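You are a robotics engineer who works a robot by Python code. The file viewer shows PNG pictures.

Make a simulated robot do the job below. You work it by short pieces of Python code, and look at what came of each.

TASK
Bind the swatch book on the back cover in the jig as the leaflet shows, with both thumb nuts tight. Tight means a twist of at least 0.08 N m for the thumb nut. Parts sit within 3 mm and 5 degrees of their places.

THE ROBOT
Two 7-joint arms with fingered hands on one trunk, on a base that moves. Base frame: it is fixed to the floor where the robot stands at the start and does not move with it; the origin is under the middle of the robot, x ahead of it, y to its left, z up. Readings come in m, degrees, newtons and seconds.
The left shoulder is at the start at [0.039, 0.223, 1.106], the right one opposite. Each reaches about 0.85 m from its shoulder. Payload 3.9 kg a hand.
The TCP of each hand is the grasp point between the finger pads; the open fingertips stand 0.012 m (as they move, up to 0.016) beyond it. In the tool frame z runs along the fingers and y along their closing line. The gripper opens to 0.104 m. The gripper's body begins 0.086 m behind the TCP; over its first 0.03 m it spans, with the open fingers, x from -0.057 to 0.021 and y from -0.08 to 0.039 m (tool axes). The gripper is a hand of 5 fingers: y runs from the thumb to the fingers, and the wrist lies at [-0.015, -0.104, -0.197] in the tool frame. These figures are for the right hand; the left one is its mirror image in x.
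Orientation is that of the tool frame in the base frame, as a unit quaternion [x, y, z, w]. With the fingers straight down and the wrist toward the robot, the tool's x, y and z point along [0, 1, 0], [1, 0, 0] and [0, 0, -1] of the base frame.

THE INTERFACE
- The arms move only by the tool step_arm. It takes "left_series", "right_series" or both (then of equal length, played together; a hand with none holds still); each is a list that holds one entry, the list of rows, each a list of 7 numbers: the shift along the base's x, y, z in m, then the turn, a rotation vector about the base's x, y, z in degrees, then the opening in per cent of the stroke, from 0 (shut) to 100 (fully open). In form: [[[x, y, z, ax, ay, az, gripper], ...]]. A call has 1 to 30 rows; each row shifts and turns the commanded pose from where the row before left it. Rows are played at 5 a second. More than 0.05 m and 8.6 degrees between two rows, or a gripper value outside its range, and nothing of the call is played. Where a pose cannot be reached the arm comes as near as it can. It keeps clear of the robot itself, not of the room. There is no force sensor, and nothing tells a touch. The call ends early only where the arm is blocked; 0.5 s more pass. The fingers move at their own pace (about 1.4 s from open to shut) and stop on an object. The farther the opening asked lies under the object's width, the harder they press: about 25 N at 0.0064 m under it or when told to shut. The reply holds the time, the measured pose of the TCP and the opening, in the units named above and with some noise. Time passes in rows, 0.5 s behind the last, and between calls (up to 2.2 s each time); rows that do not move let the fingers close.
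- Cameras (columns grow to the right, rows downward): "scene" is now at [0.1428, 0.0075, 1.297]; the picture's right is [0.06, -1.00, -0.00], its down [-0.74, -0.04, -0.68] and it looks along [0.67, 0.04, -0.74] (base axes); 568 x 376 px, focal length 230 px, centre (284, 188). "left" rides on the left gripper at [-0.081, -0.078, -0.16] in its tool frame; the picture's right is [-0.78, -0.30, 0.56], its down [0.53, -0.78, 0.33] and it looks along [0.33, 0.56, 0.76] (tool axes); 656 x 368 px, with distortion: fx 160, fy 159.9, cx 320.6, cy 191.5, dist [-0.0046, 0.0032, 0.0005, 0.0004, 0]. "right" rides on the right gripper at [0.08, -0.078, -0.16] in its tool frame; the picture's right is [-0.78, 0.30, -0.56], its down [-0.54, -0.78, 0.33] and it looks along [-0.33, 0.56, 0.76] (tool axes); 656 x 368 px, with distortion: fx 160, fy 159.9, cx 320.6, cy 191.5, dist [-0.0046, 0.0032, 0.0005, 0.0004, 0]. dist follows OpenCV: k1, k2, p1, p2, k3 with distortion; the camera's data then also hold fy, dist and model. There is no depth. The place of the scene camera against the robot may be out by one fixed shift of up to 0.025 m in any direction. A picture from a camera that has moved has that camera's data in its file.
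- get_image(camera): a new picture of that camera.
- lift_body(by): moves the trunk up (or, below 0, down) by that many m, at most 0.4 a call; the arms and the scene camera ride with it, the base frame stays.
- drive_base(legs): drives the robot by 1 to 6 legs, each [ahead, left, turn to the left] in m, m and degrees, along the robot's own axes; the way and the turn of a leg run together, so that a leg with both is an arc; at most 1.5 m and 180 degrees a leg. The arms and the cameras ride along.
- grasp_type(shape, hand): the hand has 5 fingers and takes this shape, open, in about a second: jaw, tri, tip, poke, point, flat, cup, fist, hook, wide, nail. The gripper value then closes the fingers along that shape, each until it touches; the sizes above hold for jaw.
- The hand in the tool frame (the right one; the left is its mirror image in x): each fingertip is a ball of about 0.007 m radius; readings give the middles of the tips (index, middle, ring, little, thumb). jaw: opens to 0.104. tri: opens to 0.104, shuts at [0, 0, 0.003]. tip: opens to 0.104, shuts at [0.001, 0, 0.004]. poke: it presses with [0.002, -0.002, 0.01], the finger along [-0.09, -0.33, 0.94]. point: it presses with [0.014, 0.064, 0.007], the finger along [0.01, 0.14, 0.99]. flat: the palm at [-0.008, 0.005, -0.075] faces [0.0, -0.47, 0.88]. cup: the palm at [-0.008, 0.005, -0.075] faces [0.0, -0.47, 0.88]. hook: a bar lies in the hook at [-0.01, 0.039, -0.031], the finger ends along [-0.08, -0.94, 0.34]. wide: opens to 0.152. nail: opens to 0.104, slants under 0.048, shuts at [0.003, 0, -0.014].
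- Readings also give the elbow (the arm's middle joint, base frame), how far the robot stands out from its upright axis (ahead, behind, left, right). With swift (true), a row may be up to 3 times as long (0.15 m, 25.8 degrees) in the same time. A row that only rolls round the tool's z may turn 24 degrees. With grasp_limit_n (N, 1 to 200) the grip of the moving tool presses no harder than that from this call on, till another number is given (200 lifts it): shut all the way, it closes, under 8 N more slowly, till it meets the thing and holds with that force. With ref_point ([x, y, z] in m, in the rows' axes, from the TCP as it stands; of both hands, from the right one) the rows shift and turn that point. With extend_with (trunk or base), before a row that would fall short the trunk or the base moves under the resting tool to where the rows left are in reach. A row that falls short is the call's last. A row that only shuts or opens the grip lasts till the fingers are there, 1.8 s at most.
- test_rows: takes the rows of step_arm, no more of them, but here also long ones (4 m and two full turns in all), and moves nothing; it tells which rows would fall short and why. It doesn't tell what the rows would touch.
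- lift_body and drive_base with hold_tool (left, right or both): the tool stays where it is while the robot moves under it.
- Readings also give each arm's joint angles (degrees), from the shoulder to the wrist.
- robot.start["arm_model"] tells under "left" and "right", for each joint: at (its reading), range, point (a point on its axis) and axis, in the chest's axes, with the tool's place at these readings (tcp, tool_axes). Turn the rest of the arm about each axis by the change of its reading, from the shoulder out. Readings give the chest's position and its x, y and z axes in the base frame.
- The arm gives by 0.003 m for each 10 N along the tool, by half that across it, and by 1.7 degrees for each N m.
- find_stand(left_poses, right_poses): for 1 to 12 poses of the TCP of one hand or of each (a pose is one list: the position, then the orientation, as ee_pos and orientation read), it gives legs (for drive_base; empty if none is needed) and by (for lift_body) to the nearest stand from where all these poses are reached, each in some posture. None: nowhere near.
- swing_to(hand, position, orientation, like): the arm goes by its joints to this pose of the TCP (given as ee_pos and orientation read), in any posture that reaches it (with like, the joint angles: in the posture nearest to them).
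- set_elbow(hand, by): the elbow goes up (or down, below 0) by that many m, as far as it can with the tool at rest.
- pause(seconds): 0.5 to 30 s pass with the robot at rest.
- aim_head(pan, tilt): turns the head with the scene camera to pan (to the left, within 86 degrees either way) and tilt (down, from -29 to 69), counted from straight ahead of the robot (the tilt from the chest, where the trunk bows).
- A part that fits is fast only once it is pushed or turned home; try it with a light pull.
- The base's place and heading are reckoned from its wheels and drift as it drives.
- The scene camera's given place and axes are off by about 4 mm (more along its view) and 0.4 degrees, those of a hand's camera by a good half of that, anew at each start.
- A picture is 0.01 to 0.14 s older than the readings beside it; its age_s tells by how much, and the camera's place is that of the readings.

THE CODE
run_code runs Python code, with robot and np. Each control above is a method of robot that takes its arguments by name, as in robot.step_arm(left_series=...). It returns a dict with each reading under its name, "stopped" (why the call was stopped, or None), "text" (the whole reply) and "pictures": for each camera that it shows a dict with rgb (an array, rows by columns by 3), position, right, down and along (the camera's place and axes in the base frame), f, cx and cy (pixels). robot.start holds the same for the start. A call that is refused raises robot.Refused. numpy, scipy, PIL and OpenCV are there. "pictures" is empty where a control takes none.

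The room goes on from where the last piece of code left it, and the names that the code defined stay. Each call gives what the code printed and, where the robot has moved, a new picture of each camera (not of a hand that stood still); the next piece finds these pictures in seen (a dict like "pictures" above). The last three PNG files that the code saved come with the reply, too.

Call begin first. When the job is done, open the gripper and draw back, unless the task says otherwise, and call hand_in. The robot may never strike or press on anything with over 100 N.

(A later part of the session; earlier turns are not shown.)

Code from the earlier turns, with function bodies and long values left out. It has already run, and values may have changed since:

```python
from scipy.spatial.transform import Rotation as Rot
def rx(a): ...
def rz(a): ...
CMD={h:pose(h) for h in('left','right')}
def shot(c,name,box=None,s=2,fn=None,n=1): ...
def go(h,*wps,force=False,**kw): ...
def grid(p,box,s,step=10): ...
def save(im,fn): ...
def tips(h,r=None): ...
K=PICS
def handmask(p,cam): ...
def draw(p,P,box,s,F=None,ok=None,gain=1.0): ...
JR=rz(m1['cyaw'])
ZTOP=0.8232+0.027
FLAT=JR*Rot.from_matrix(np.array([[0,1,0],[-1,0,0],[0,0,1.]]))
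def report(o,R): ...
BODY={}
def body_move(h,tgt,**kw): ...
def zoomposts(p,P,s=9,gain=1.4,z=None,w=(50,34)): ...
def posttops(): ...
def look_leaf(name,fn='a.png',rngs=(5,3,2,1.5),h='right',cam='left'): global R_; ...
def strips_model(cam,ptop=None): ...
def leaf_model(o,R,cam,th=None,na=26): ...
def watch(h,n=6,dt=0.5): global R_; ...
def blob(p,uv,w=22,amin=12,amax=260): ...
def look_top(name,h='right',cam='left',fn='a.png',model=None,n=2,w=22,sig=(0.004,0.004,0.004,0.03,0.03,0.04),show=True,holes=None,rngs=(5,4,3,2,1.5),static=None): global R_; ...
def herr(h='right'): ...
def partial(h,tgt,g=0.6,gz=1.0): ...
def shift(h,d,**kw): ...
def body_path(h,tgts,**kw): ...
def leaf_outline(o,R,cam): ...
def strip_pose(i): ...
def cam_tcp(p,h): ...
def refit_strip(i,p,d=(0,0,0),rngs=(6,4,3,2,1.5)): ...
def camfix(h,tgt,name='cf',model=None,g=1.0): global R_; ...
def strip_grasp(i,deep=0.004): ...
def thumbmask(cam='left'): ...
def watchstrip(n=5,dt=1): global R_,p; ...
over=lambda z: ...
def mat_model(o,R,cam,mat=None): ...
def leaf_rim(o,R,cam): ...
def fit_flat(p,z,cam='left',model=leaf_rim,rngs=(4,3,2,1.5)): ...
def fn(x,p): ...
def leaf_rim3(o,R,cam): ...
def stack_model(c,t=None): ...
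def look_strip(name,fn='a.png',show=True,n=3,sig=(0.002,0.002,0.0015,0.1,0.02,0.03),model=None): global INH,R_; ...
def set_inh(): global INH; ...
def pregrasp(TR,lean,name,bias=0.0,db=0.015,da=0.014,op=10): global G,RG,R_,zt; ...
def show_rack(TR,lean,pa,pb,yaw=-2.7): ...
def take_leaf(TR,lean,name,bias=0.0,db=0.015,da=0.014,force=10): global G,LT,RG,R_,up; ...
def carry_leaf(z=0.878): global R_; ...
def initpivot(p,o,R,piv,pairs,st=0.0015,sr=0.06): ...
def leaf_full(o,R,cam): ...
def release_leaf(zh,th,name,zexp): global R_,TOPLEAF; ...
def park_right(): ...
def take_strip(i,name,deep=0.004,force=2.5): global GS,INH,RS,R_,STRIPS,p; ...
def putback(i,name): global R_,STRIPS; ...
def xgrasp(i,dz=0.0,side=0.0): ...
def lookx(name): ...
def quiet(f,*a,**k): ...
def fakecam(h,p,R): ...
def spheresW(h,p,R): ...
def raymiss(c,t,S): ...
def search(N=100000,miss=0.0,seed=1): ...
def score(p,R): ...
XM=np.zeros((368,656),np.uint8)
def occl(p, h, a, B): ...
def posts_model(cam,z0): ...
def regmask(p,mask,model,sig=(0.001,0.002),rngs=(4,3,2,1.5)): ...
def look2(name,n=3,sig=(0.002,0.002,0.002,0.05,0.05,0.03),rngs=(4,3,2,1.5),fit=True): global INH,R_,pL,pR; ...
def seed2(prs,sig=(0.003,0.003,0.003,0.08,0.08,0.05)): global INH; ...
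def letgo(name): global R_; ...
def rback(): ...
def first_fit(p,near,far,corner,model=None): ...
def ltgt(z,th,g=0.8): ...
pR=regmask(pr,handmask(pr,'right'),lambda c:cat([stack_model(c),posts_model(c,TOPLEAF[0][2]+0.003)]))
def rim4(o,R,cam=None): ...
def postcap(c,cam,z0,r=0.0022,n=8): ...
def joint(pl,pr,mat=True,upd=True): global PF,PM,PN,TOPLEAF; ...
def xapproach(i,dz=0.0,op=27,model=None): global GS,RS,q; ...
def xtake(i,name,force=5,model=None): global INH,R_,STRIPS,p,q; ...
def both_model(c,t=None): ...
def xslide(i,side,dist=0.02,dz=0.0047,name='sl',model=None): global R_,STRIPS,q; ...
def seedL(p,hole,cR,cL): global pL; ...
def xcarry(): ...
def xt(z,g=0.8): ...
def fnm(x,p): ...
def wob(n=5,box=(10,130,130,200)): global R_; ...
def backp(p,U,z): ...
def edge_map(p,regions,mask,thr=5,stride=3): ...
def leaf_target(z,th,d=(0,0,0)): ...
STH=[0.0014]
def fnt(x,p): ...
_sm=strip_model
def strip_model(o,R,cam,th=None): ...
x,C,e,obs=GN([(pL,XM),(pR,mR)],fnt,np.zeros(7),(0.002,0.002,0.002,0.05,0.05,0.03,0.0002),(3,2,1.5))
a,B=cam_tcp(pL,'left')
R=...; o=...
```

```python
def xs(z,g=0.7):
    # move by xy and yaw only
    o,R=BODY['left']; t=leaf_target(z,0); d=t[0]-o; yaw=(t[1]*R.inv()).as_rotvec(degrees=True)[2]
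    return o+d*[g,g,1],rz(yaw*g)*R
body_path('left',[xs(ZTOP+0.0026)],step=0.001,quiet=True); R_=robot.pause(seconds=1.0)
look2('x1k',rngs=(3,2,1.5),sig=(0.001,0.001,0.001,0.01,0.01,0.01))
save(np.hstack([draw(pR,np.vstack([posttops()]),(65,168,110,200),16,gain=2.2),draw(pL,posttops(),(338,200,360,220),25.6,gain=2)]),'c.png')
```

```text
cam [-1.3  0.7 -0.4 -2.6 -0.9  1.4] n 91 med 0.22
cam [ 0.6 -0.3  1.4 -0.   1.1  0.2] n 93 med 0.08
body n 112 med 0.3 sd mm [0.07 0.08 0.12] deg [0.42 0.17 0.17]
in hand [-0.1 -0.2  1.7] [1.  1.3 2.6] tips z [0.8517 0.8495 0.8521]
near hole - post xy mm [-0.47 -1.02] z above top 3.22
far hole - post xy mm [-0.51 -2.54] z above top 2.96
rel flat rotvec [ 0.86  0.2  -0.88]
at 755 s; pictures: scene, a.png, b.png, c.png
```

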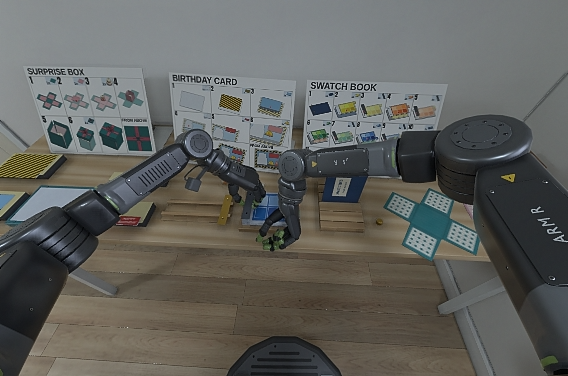

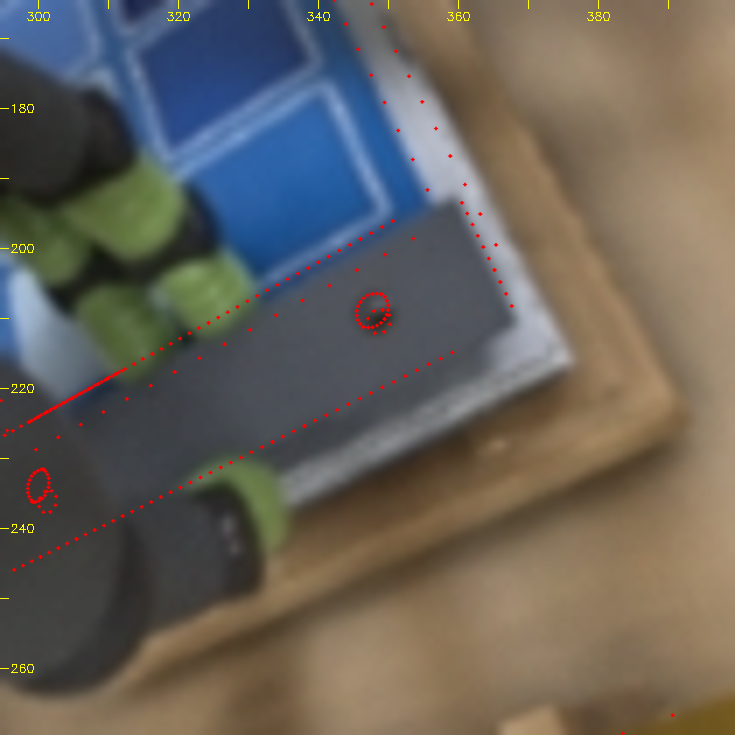

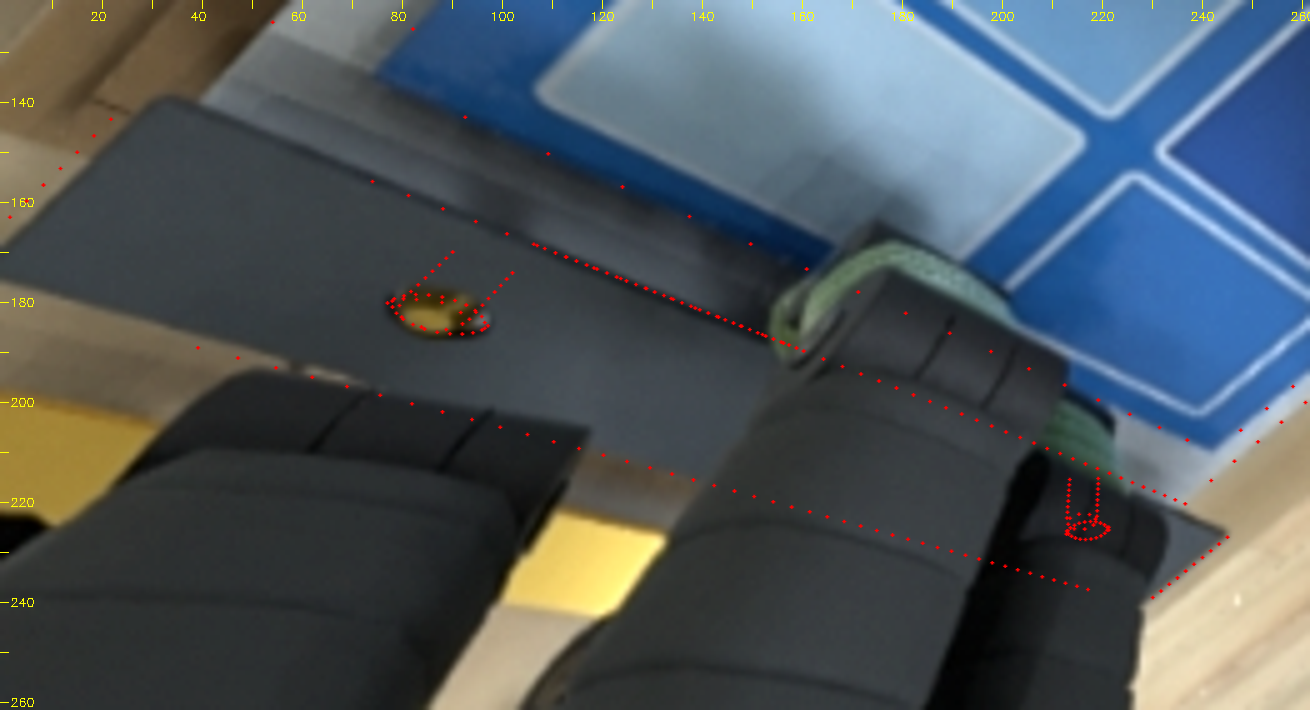

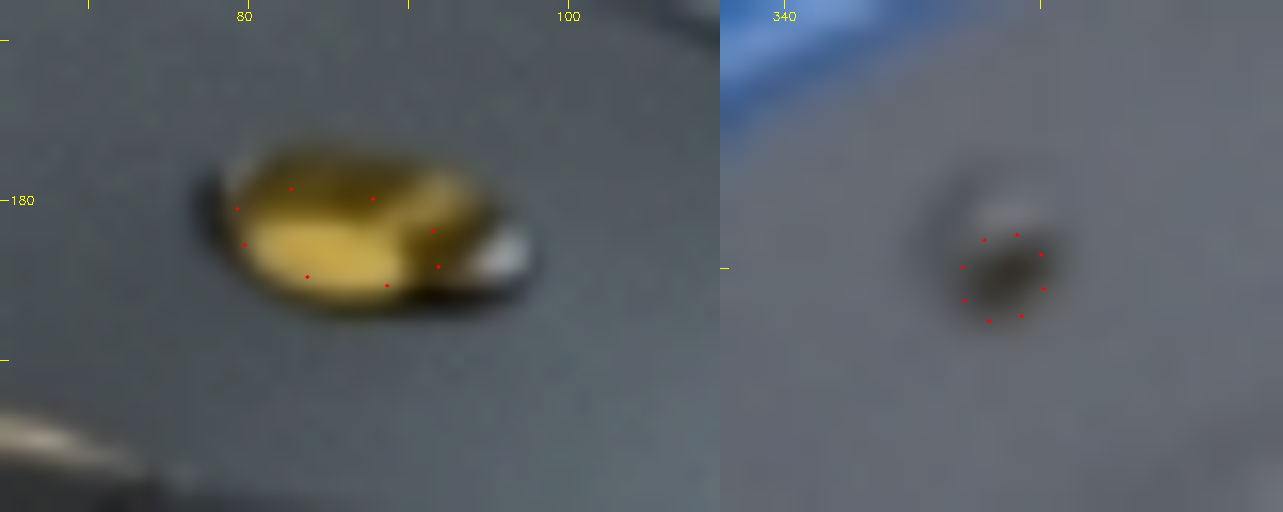

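```python
shift('left',np.array([0.0002,0.0004,-0.004]),step=0.001,quiet=True); R_=robot.pause(seconds=0.5)
def peek(name):
    global R_
    R_=robot.pause(seconds=0.5); shot('left',name+'L',n=3); shot('right',name+'R',n=3); print(tips('left')[[0,1,4]])
    save(draw(K[name+'R'],np.zeros((1,3)),(0,120,262,245),5,gain=1.8),'b.png'); save(draw(K[name+'L'],np.zeros((1,3)),(300,180,385,245),11,gain=1.7),'a.png')
peek('x1l')
```

```text
[[0.5022 0.0761 0.8486]
 [0.5195 0.0753 0.848 ]
 [0.5122 0.1099 0.8488]]
at 757 s; pictures: scene, b.png, a.png
```

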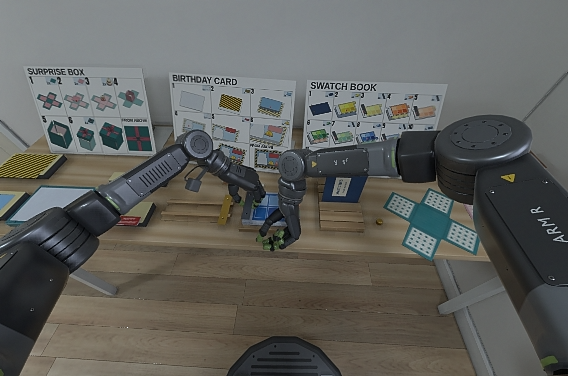

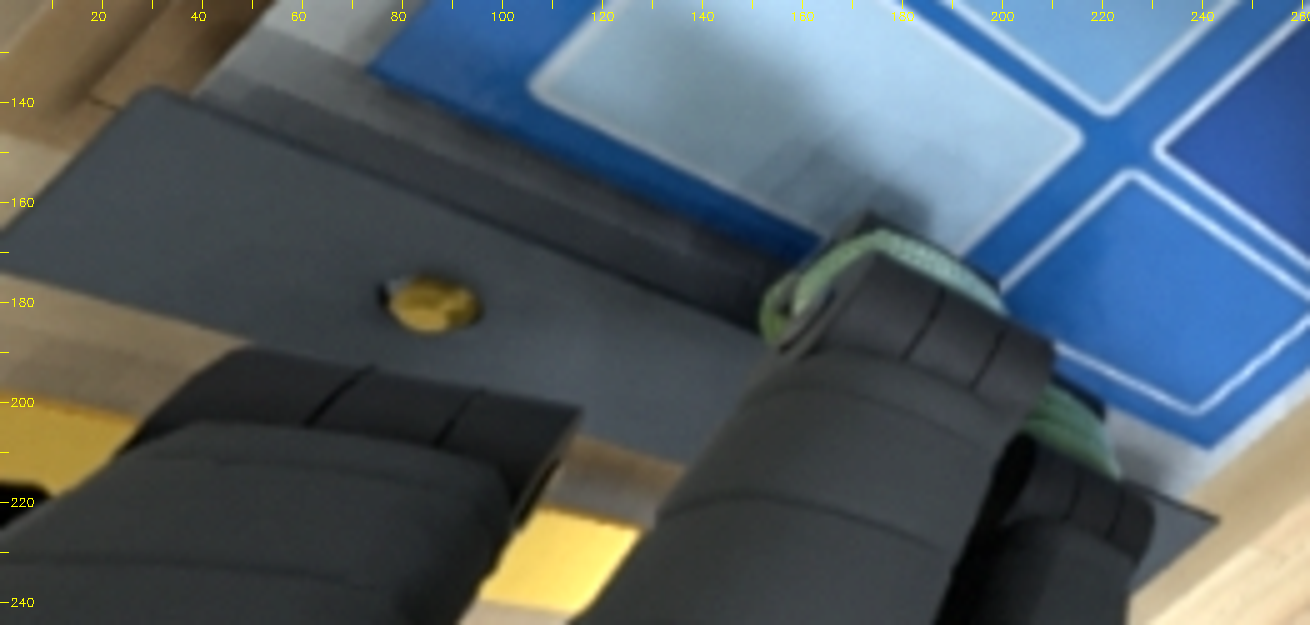

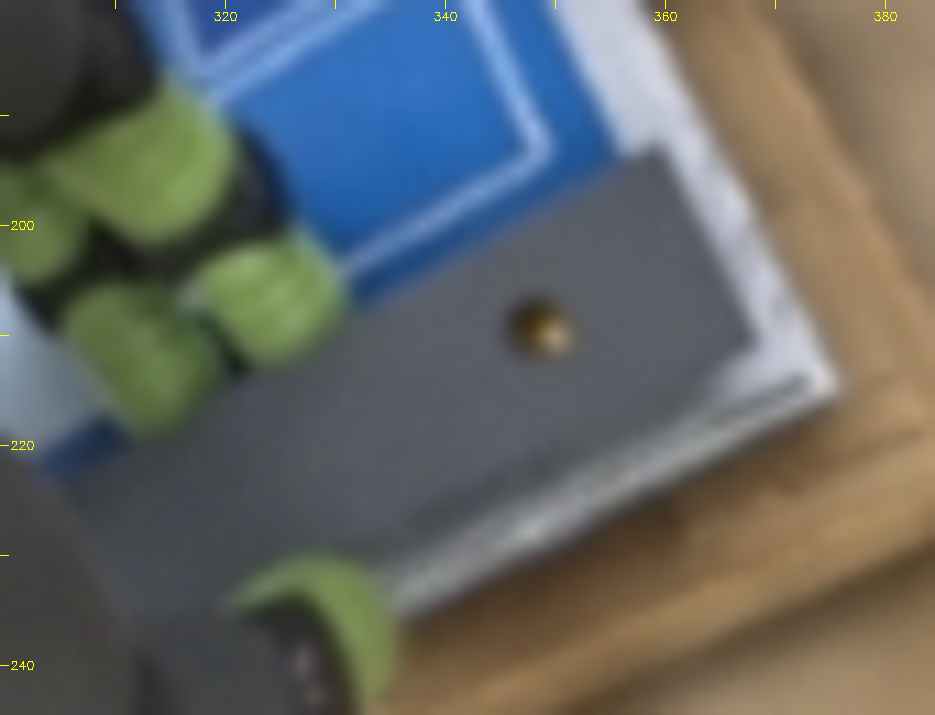

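```python
shift('left',np.array([-0.0003,-0.0003,-0.002]),step=0.001,quiet=True); peek('x1m')
```

```text
[[0.4997 0.0742 0.8469]
 [0.517  0.0735 0.8463]
 [0.509  0.11   0.8469]]
at 759 s; pictures: scene, b.png, a.png
```

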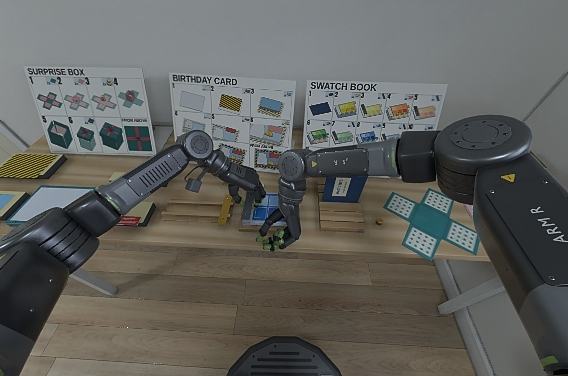

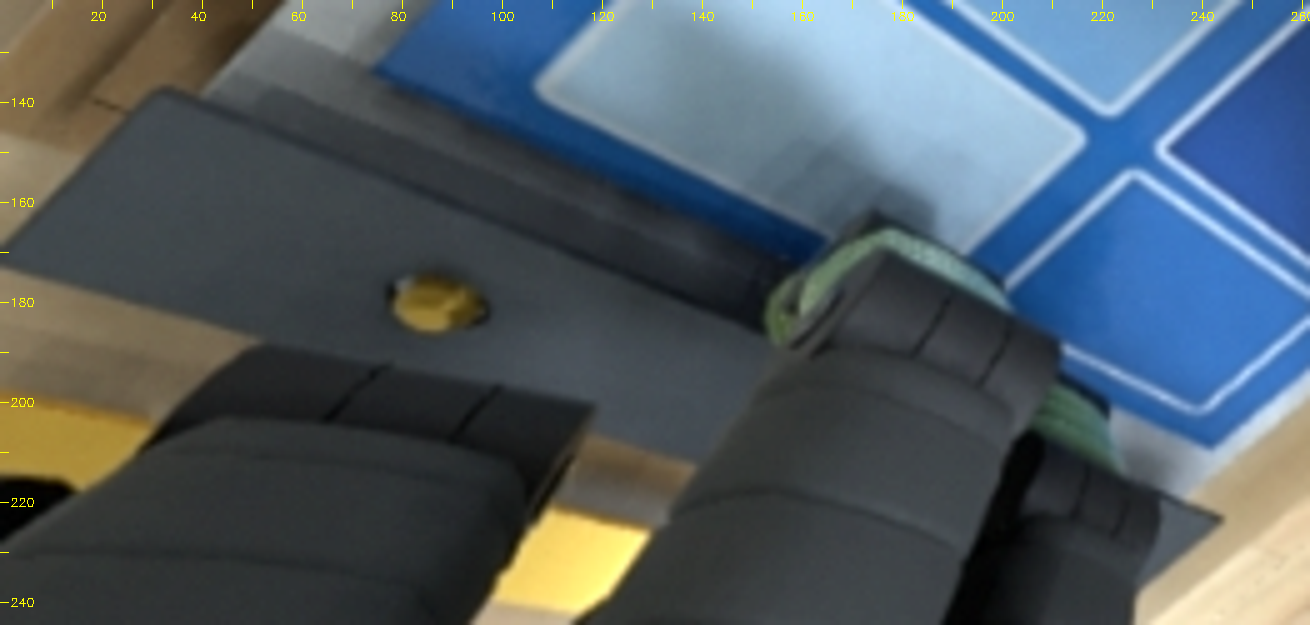

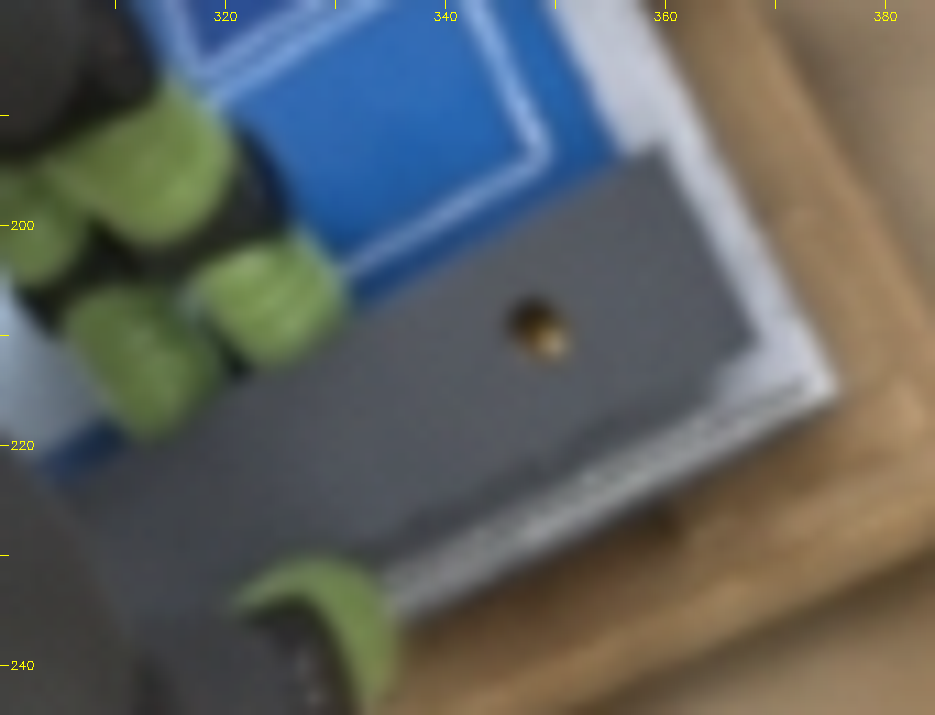

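```python
look2('x1n',fit=False)
seed2([(pR,(0,0.035,-0.0003),(87.2,179.3)),(pR,(0.012,0.055,-0.001),(32.3,136.8)),(pR,(-0.012,0.055,0),(-1.5,172.3)),(pR,(0.012,-0.055,-0.0006),(244.3,223.2)),(pL,(0,-0.035,-0.0005),(348.3,209.2)),(pL,(-0.012,-0.055,0),(368.3,210.8)),(pL,(0.012,-0.055,0),(359.5,192.7))])
look2('x1o',rngs=(1.5,1.5),sig=(0.001,0.001,0.001,0.01,0.01,0.01))
ps=shot('scene','x1s',n=4); save(grid(ps,(230,180,290,235),16),'c.png')
```

```text
cam [-1.2 -0.1  1.2 -2.  -0.8  1.3] n 92 med 0.23
cam [ 0.3 -0.2  1.4 -0.1  1.6 -0.2] n 93 med 0.1
in hand [-0.1 -0.2  1.7] [1.  1.3 2.6] tips z [0.8487 0.8482 0.849 ]
near hole - post xy mm [-0.06 -0.97] z above top 0.19
far hole - post xy mm [-0.1  -2.49] z above top 0.08
rel flat rotvec [ 0.73  0.08 -0.88]
[ 1.1  0.  -0.2 -0.5 -0.3  0.2  0.5  0.2 -0.1  2.4  0.7 -0.3 -0.9 -0.9]
near hole - post xy mm [0.13 1.1 ] z above top 0.02
far hole - post xy mm [0.09 1.76] z above top -3.69
rel flat rotvec [0.98 3.05 0.87]
cam [-1.2 -0.2  1.2 -2.6 -1.2  0.7] n 93 med 0.22
cam [ 0.5  2.3 -2.5 -0.8 -1.5 -1.4] n 70 med 0.16
body n 110 med 0.12 sd mm [0.07 0.07 0.12] deg [0.52 0.17 0.15]
in hand [-0.3 -2.3  2.6] [ 1.3 -0.5  0.1] tips z [0.8486 0.8481 0.8486]
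near hole - post xy mm [-0.41 -0.66] z above top 0.3
far hole - post xy mm [-0.36  0.89] z above top -1.98
rel flat rotvec [1.05 1.88 1.62]
at 760 s; pictures: scene, a.png, b.png, c.png
```

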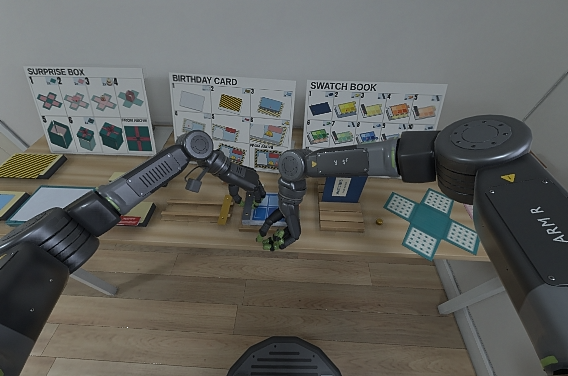

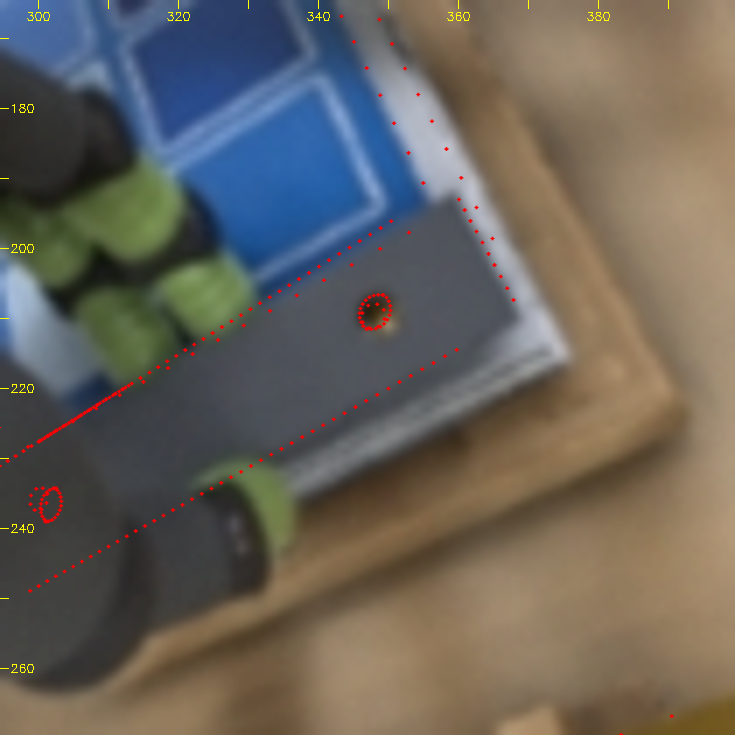

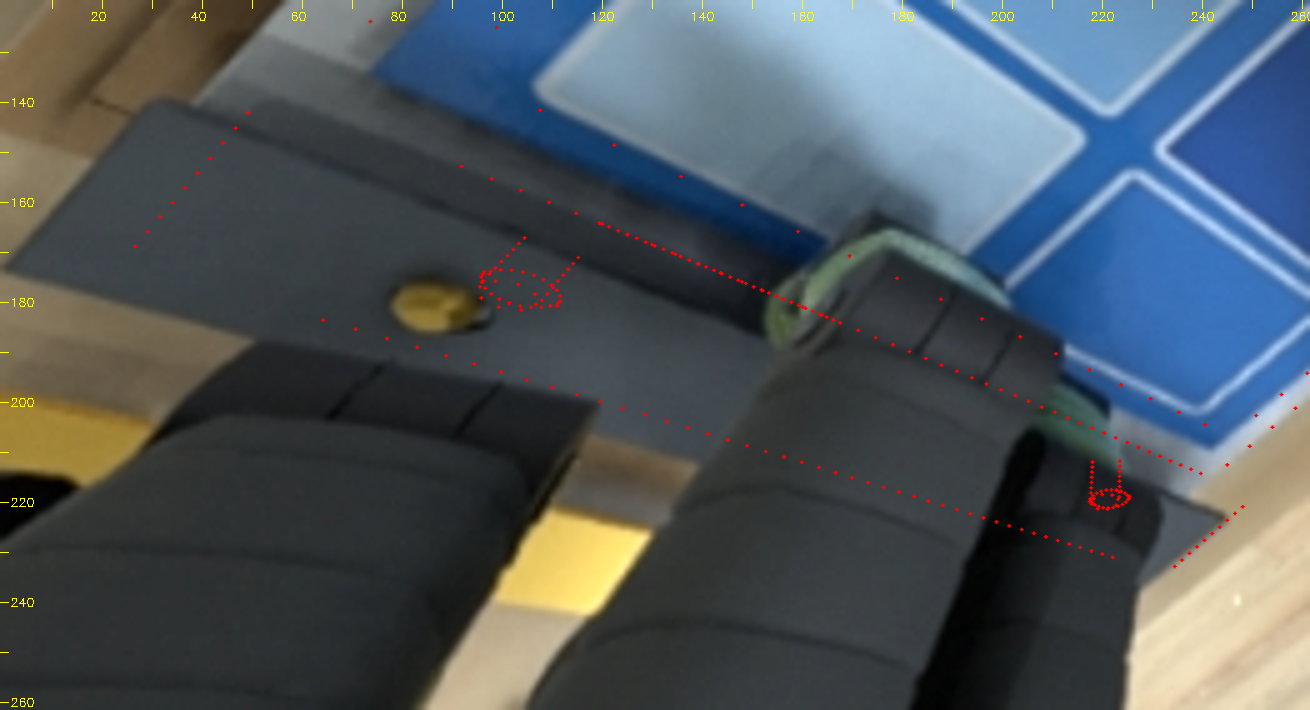

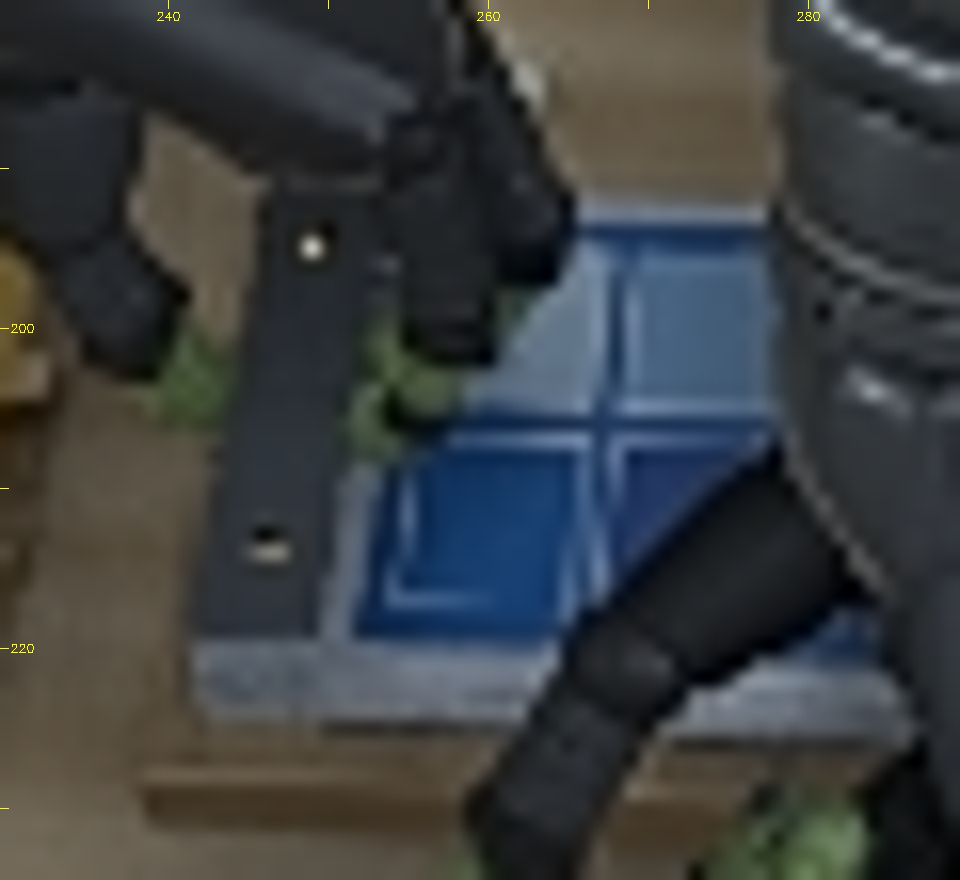

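```python
a,B=CMD['left']; dR=Rot.from_rotvec(JR.apply([0,np.radians(-4),0])); piv=a+B.apply([0,0,0.0035])
go('left',(piv+dR.apply(a-piv)+[0,0,0.0003],dR*B),ang=1,quiet=True); peek('x1p')
```

```text
[[0.5024 0.0793 0.8444]
 [0.5189 0.0782 0.8458]
 [0.5084 0.1037 0.8456]]
at 762 s; pictures: scene, left, b.png, a.png
```

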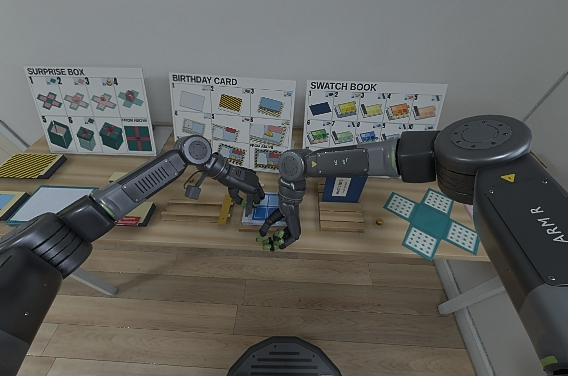

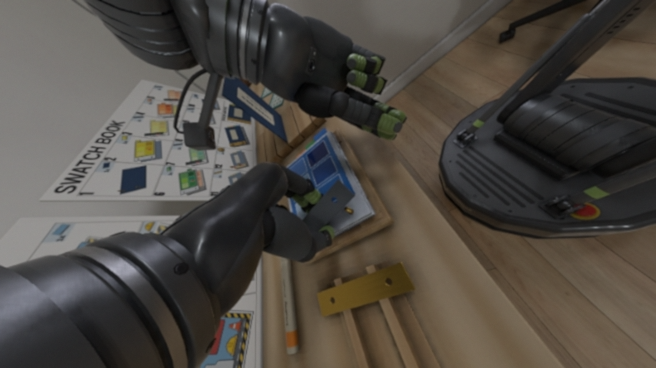

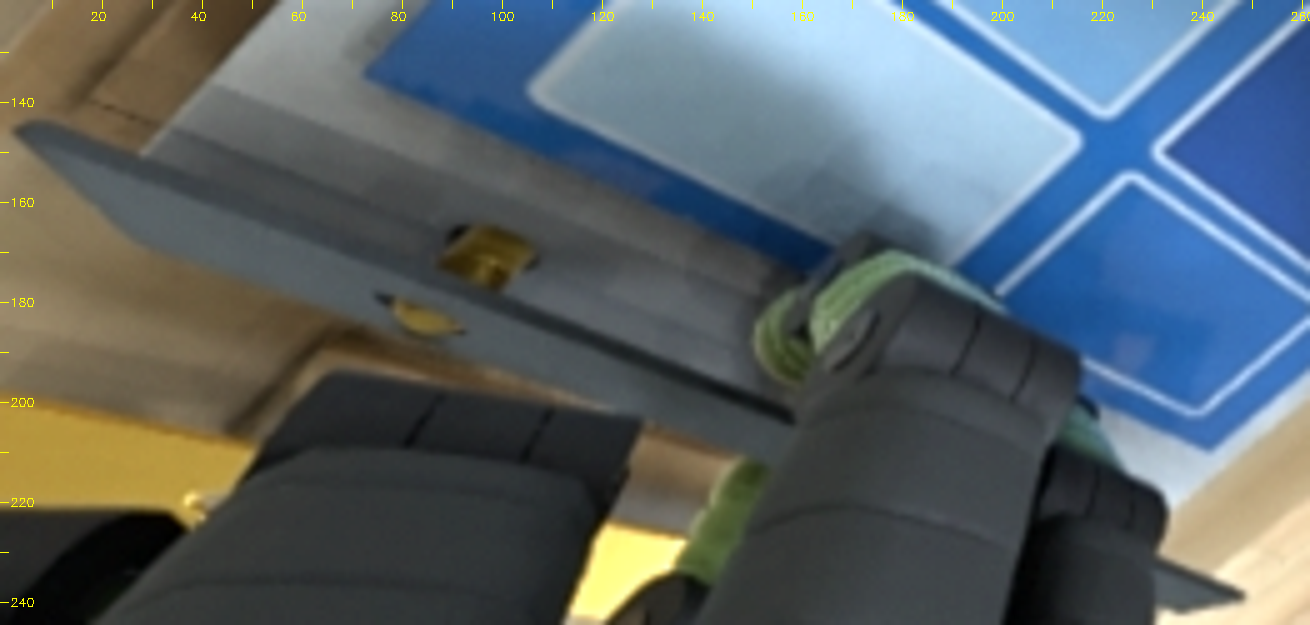

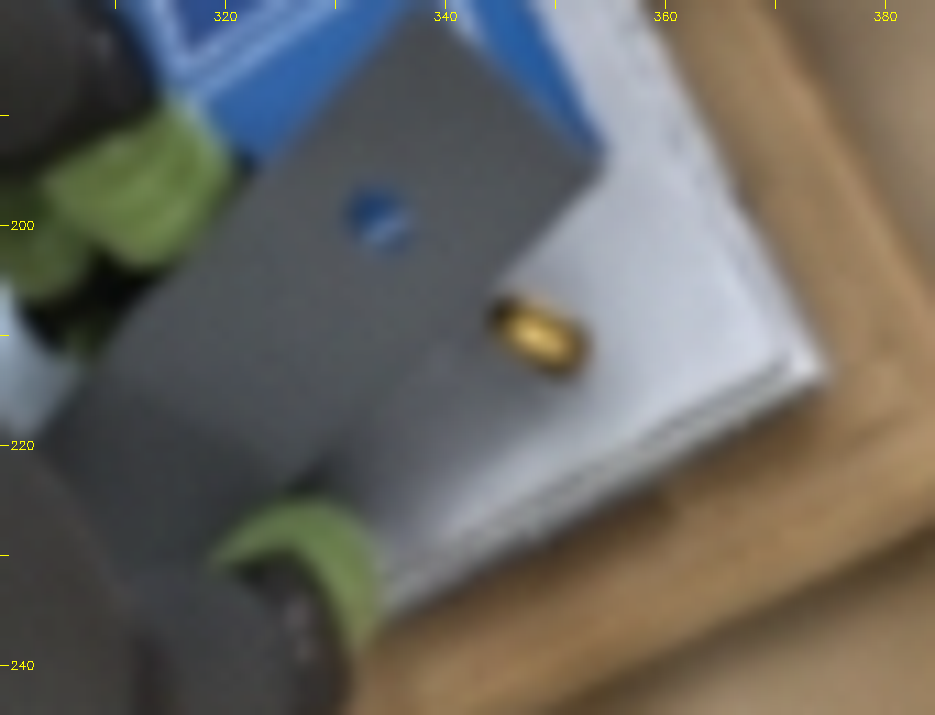

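```python
pl,pr=K['x1pL'],K['x1pR']
pL=regmask(pl,XM|handmask(pl,'left'),both_model)
mm=handmask(pr,'right').copy(); mm[150:,:]=1
pR=regmask(pr,mm,lambda c:stack_model(c),sig=(0.002,0.003),rngs=(6,4,3,2,1.5))
seed2([(pR,(0,0.035,-0.0003),(84.5,182.5)),(pR,(0.012,0.055,0),(3,145.3)),(pR,(-0.012,0.055,0),(25,167)),(pR,(0.012,-0.055,0),(248.5,238.8)),(pL,(0,-0.035,-0.0005),(334,199.5)),(pL,(-0.012,-0.055,0),(354.6,194.6)),(pL,(0.012,-0.055,0),(338.7,179.8))],sig=(0.02,0.02,0.02,1,1,1))
o,R=BODY['left']; a,B=cam_tcp(pL,'left'); T=a+B.apply(np.array(R_['left_fingertips'])); print(T[[0,1,4]],R_['left_opening']); print('tips in strip frame',(R.inv().apply(T[[0,1,4]]-o)*1000).round(1))
save(draw(pR,np.vstack([_sm(o,R,pR['position'])[0],posttops(),pR['static']]),(0,120,262,262),5,gain=1.8),'b.png'); save(draw(pL,np.vstack([_sm(o,R,pL['position'])[0],posttops(),T]),(280,165,385,255),9,gain=1.7),'a.png')
ps=shot('scene','x1s2',n=4); save(grid(ps,(225,175,290,235),15),'c.png')
```

```text
cam [ 0.1  0.1 -0.3 -2.2  0.5  2.3] n 102 med 0.22
cam [ 1.2  2.4 -3.2 -0.7 -2.9 -1.8] n 48 med 0.23
[ 5.7 -1.1 -0.5  3.2 -1.3 -0.7  3.3 -2.  -4.7  3.7 -2.7  6.8 -4.5  1. ]
near hole - post xy mm [ 4.09 -6.29] z above top 17.83
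far hole - post xy mm [ 3.12 -0.02] z above top 6.12
rel flat rotvec [-34.1    7.71   8.21]
[[0.502  0.0784 0.8465]
 [0.5184 0.0774 0.8479]
 [0.5079 0.1028 0.8479]] 0.0174
tips in strip frame [[ -2.   -9.6 -19.7]
 [  1.8   6.3 -17.3]
 [-20.6  -2.7  -4.2]]
at 762 s; pictures: b.png, a.png, c.png
```

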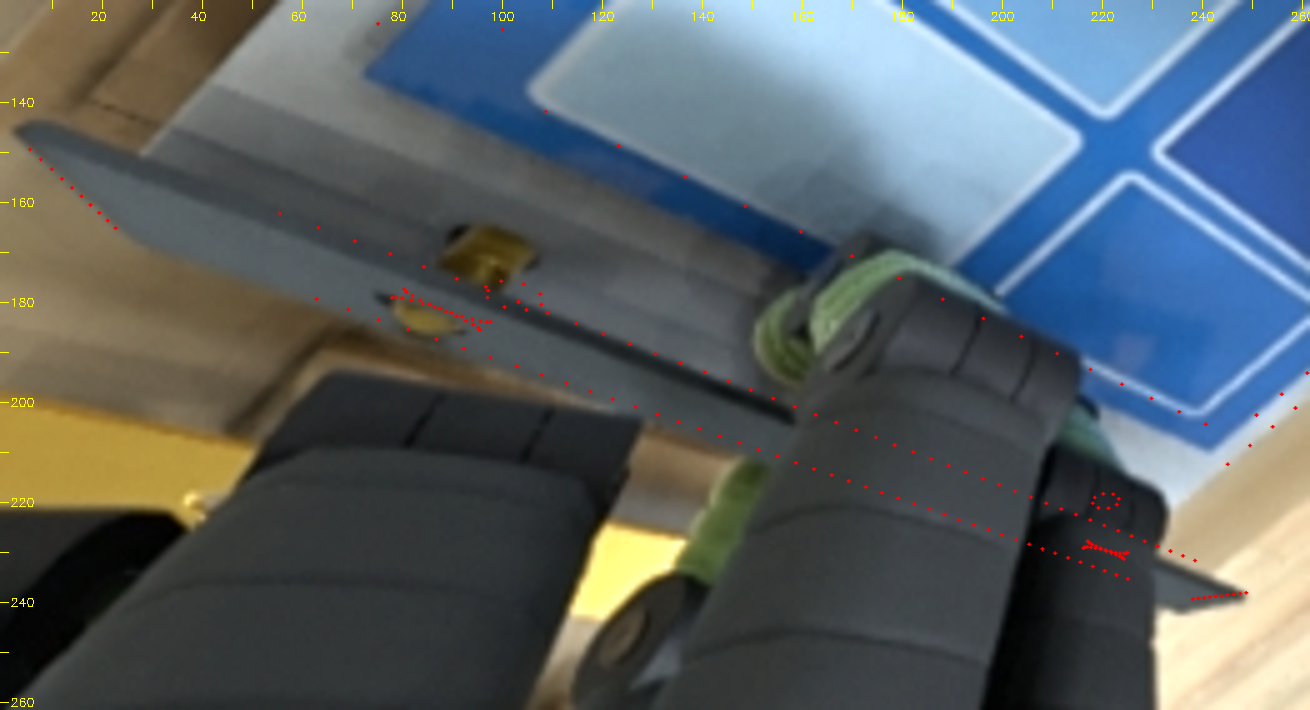

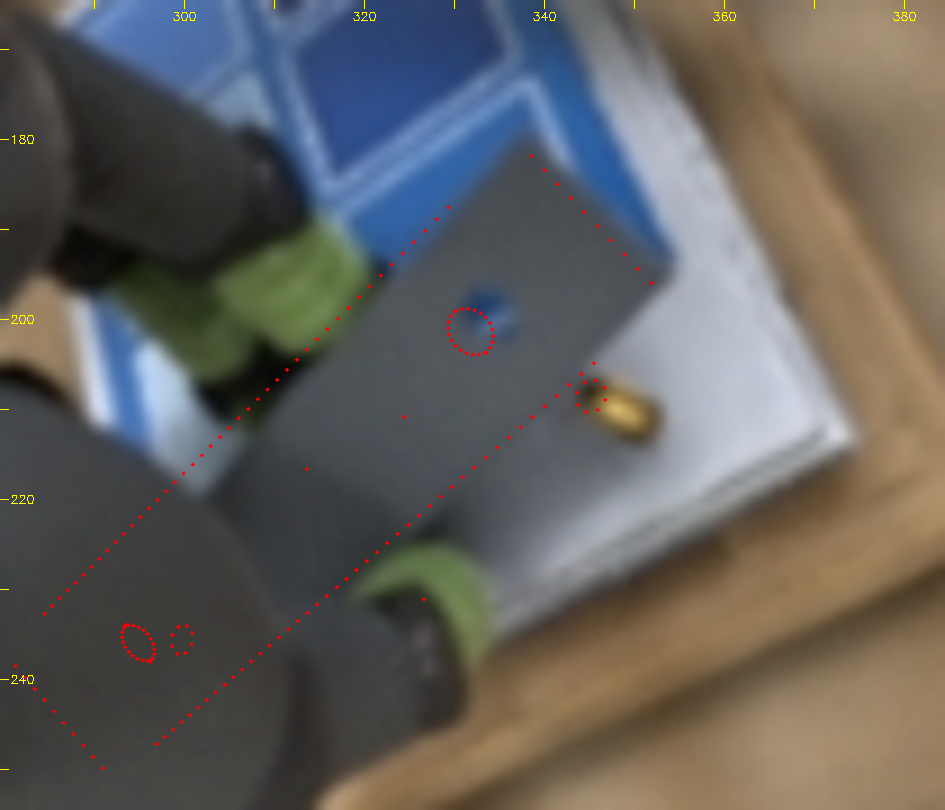

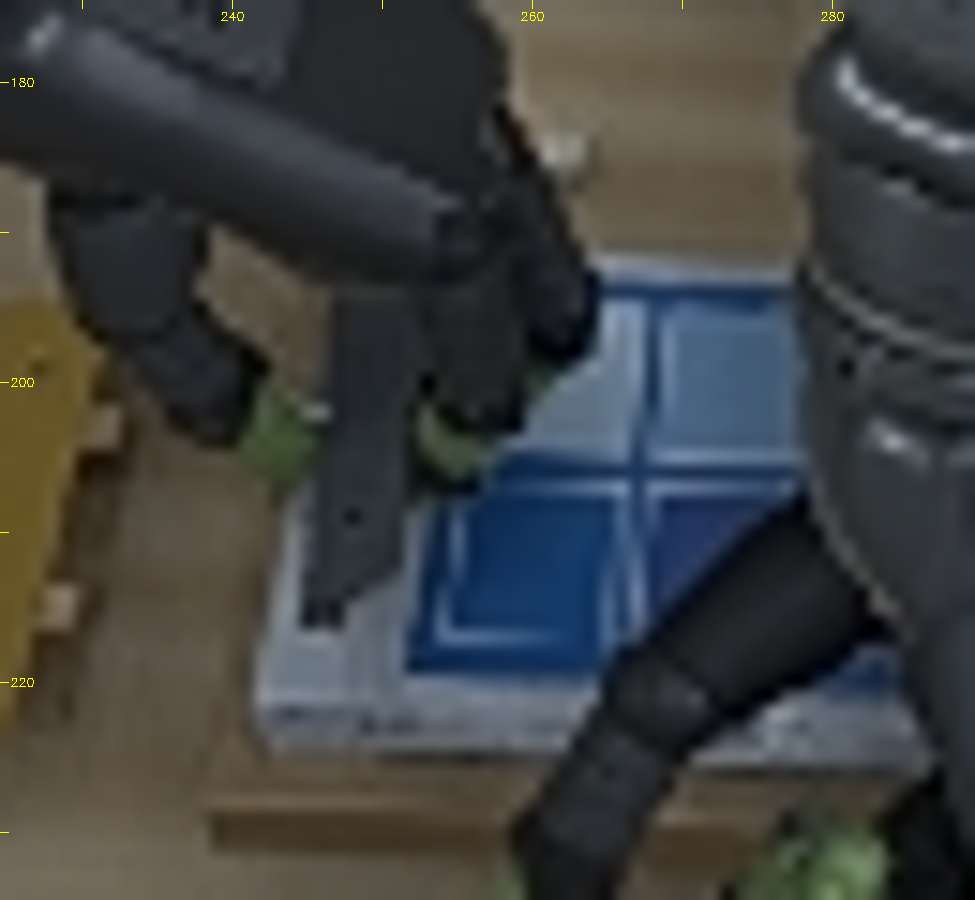

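```python
a,B=CMD['left']; go('left',(a+[0,0,0.018],B),step=0.002,quiet=True); peek('x1q')
save(draw(K['x1qL'],np.zeros((1,3)),(280,165,385,255),9,gain=1.7),'a.png'); print(R_['left_opening'])
```

```text
[[0.5012 0.0798 0.8624]
 [0.5187 0.0801 0.8622]
 [0.5095 0.1055 0.8625]]
0.0112
at 765 s; pictures: scene, left, b.png, a.png
```

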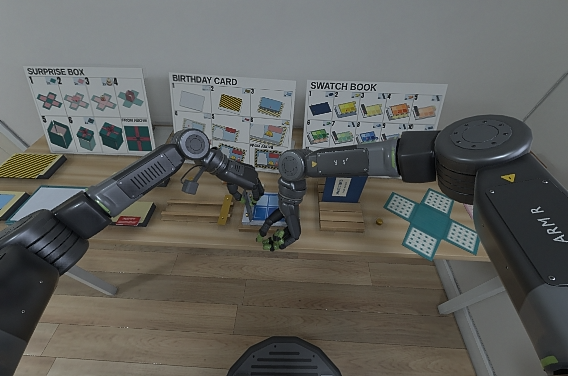

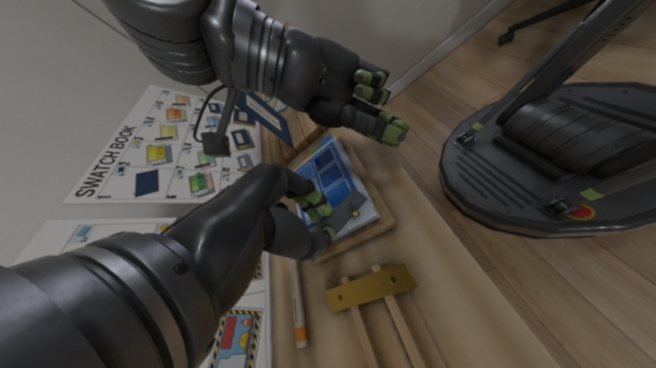

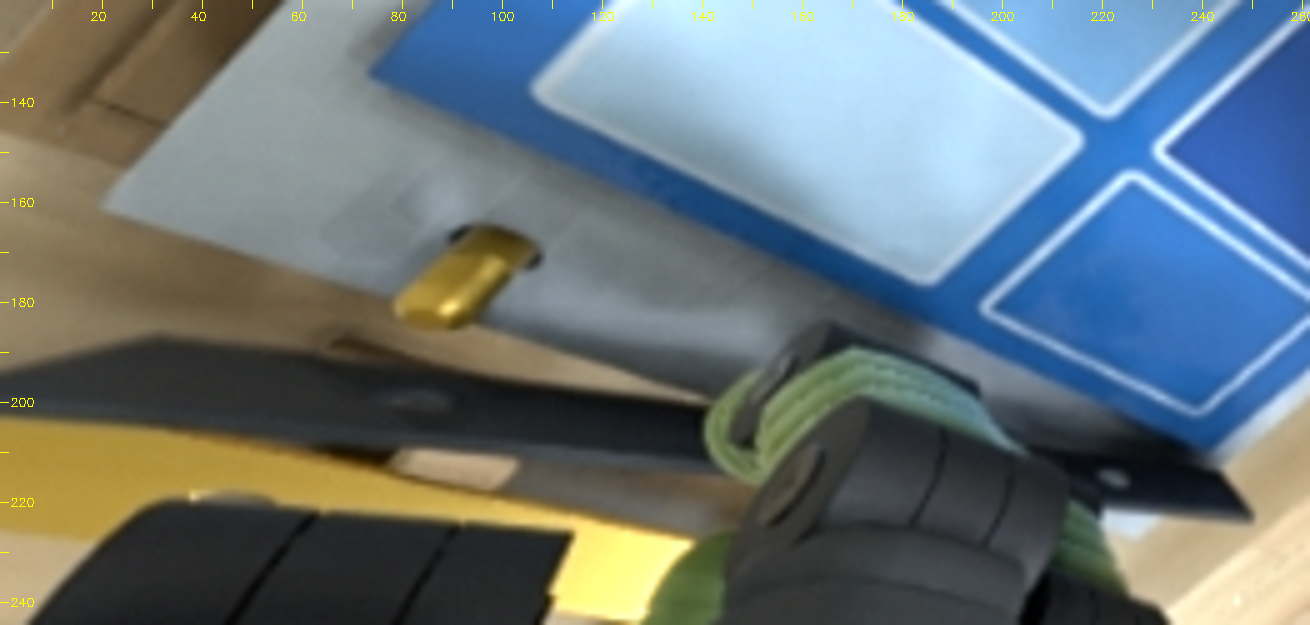

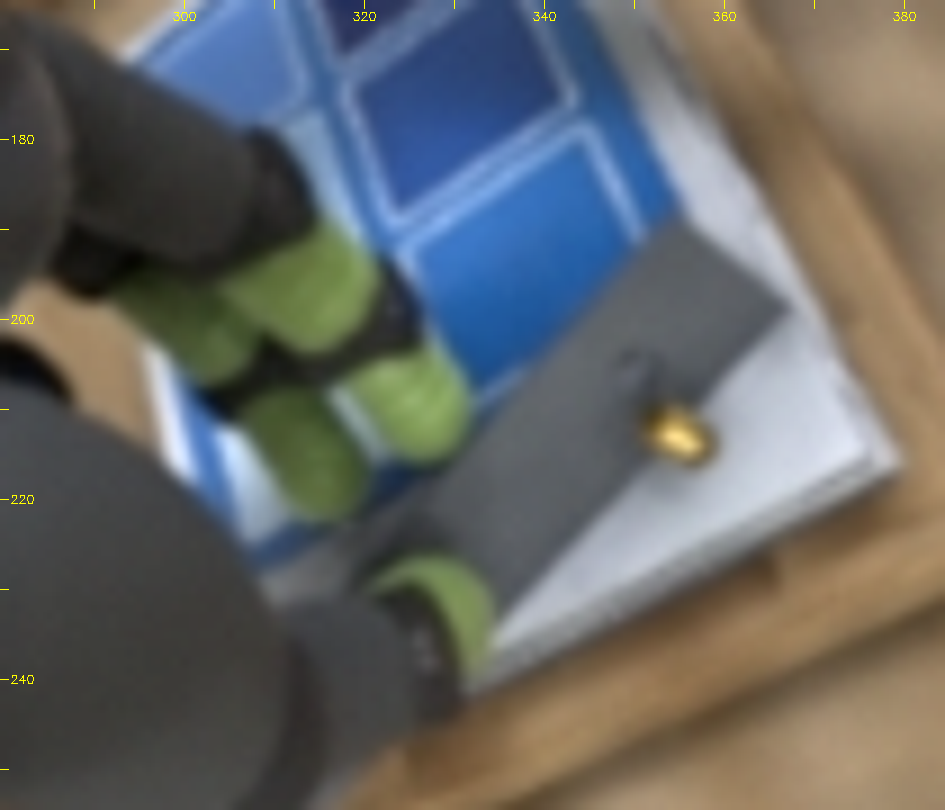

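```python
mm=handmask(K['x1nR'],'right').copy(); mm[150:,:]=1
pRgood=regmask(K['x1kR'],mm,lambda c:stack_model(c))
def regR(name,mask=None,model=None):
    p=dict(K[name]); 
    for k in('position','right','down','along'): p[k]=pRgood[k].copy()
    return regmask(p,mm if mask is None else mask,model or (lambda c:stack_model(c)),sig=(0.0005,0.001))
pR=regR('x1qR'); print(K['x1qR']['position'],K['x1kR']['position'],pR['position'])
pL=regmask(K['x1qL'],XM|handmask(pl,'left'),both_model)
BODY['left']=(np.array([0.51,0.088,0.847]),rz(10)*rx(-50)*FLAT)
seed2([(pR,(0,0.035,-0.001),(82.5,199.3)),(pR,(0,-0.035,-0.001),(222,215)),(pR,(0.012,-0.055,0),(250.3,223.5)),(pR,(-0.012,-0.055,-0.001),(243,212)),(pR,(-0.012,0.055,-0.001),(30,187)),(pL,(0,-0.035,-0.0005),(350.3,205.5)),(pL,(-0.012,-0.055,0),(367.3,198.5)),(pL,(0.012,-0.055,0),(354.7,188.5))],sig=(0.02,0.02,0.02,1,1,1))
o,R=BODY['left']; a,B=cam_tcp(pL,'left'); T=a+B.apply(np.array(R_['left_fingertips'])); print(T[[0,1,4]]); print('tips in strip frame',(R.inv().apply(T[[0,1,4]]-o)*1000).round(1))
print('corners',o+R.apply([[sx*0.012,sy*0.055,0] for sx in(-1,1) for sy in(-1,1)]))
save(draw(pR,np.vstack([_sm(o,R,pR['position'])[0],posttops(),pR['static']]),(0,120,262,262),5,gain=2),'b.png'); save(draw(pL,np.vstack([_sm(o,R,pL['position'])[0],posttops(),T]),(280,165,385,255),9,gain=1.7),'a.png')
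ps=shot('scene','x1s3',n=4); save(grid(ps,(225,175,290,235),15),'c.png')
```

```text
cam [ 0.7 -0.2  1.4  0.1  0.8 -0.3] n 61 med 0.09
cam [ 0.3  0.   0.1 -0.3 -0.1  0.5] n 60 med 0.1
[ 0.5429 -0.0138  0.9592] [ 0.5416 -0.0137  0.9588] [ 0.5401 -0.0143  0.9581]
cam [-0.5 -0.8 -0.  -0.8 -0.5  1.8] n 96 med 0.22
[ 1.1  1.1  0.8 -1.  -1.7 -0.3  1.3  1.  -0.6 -0.6 -0.4  1.4  0.3  0.3 -1.  -0.2]
near hole - post xy mm [-0.22 -8.3 ] z above top -2.46
far hole - post xy mm [-3.73 16.8 ] z above top -2.56
rel flat rotvec [-63.8  -11.88  18.97]
[[0.5005 0.0778 0.8639]
 [0.5179 0.0781 0.8637]
 [0.5089 0.1036 0.8641]]
tips in strip frame [[ 20.9 -13.1  -6.1]
 [ 23.    3.6 -11. ]
 [ 11.7   3.   13.6]]
corners [[0.4545 0.0831 0.8369]
 [0.5588 0.118  0.8368]
 [0.4578 0.0734 0.8586]
 [0.5621 0.1083 0.8585]]
at 766 s; pictures: b.png, a.png, c.png
```

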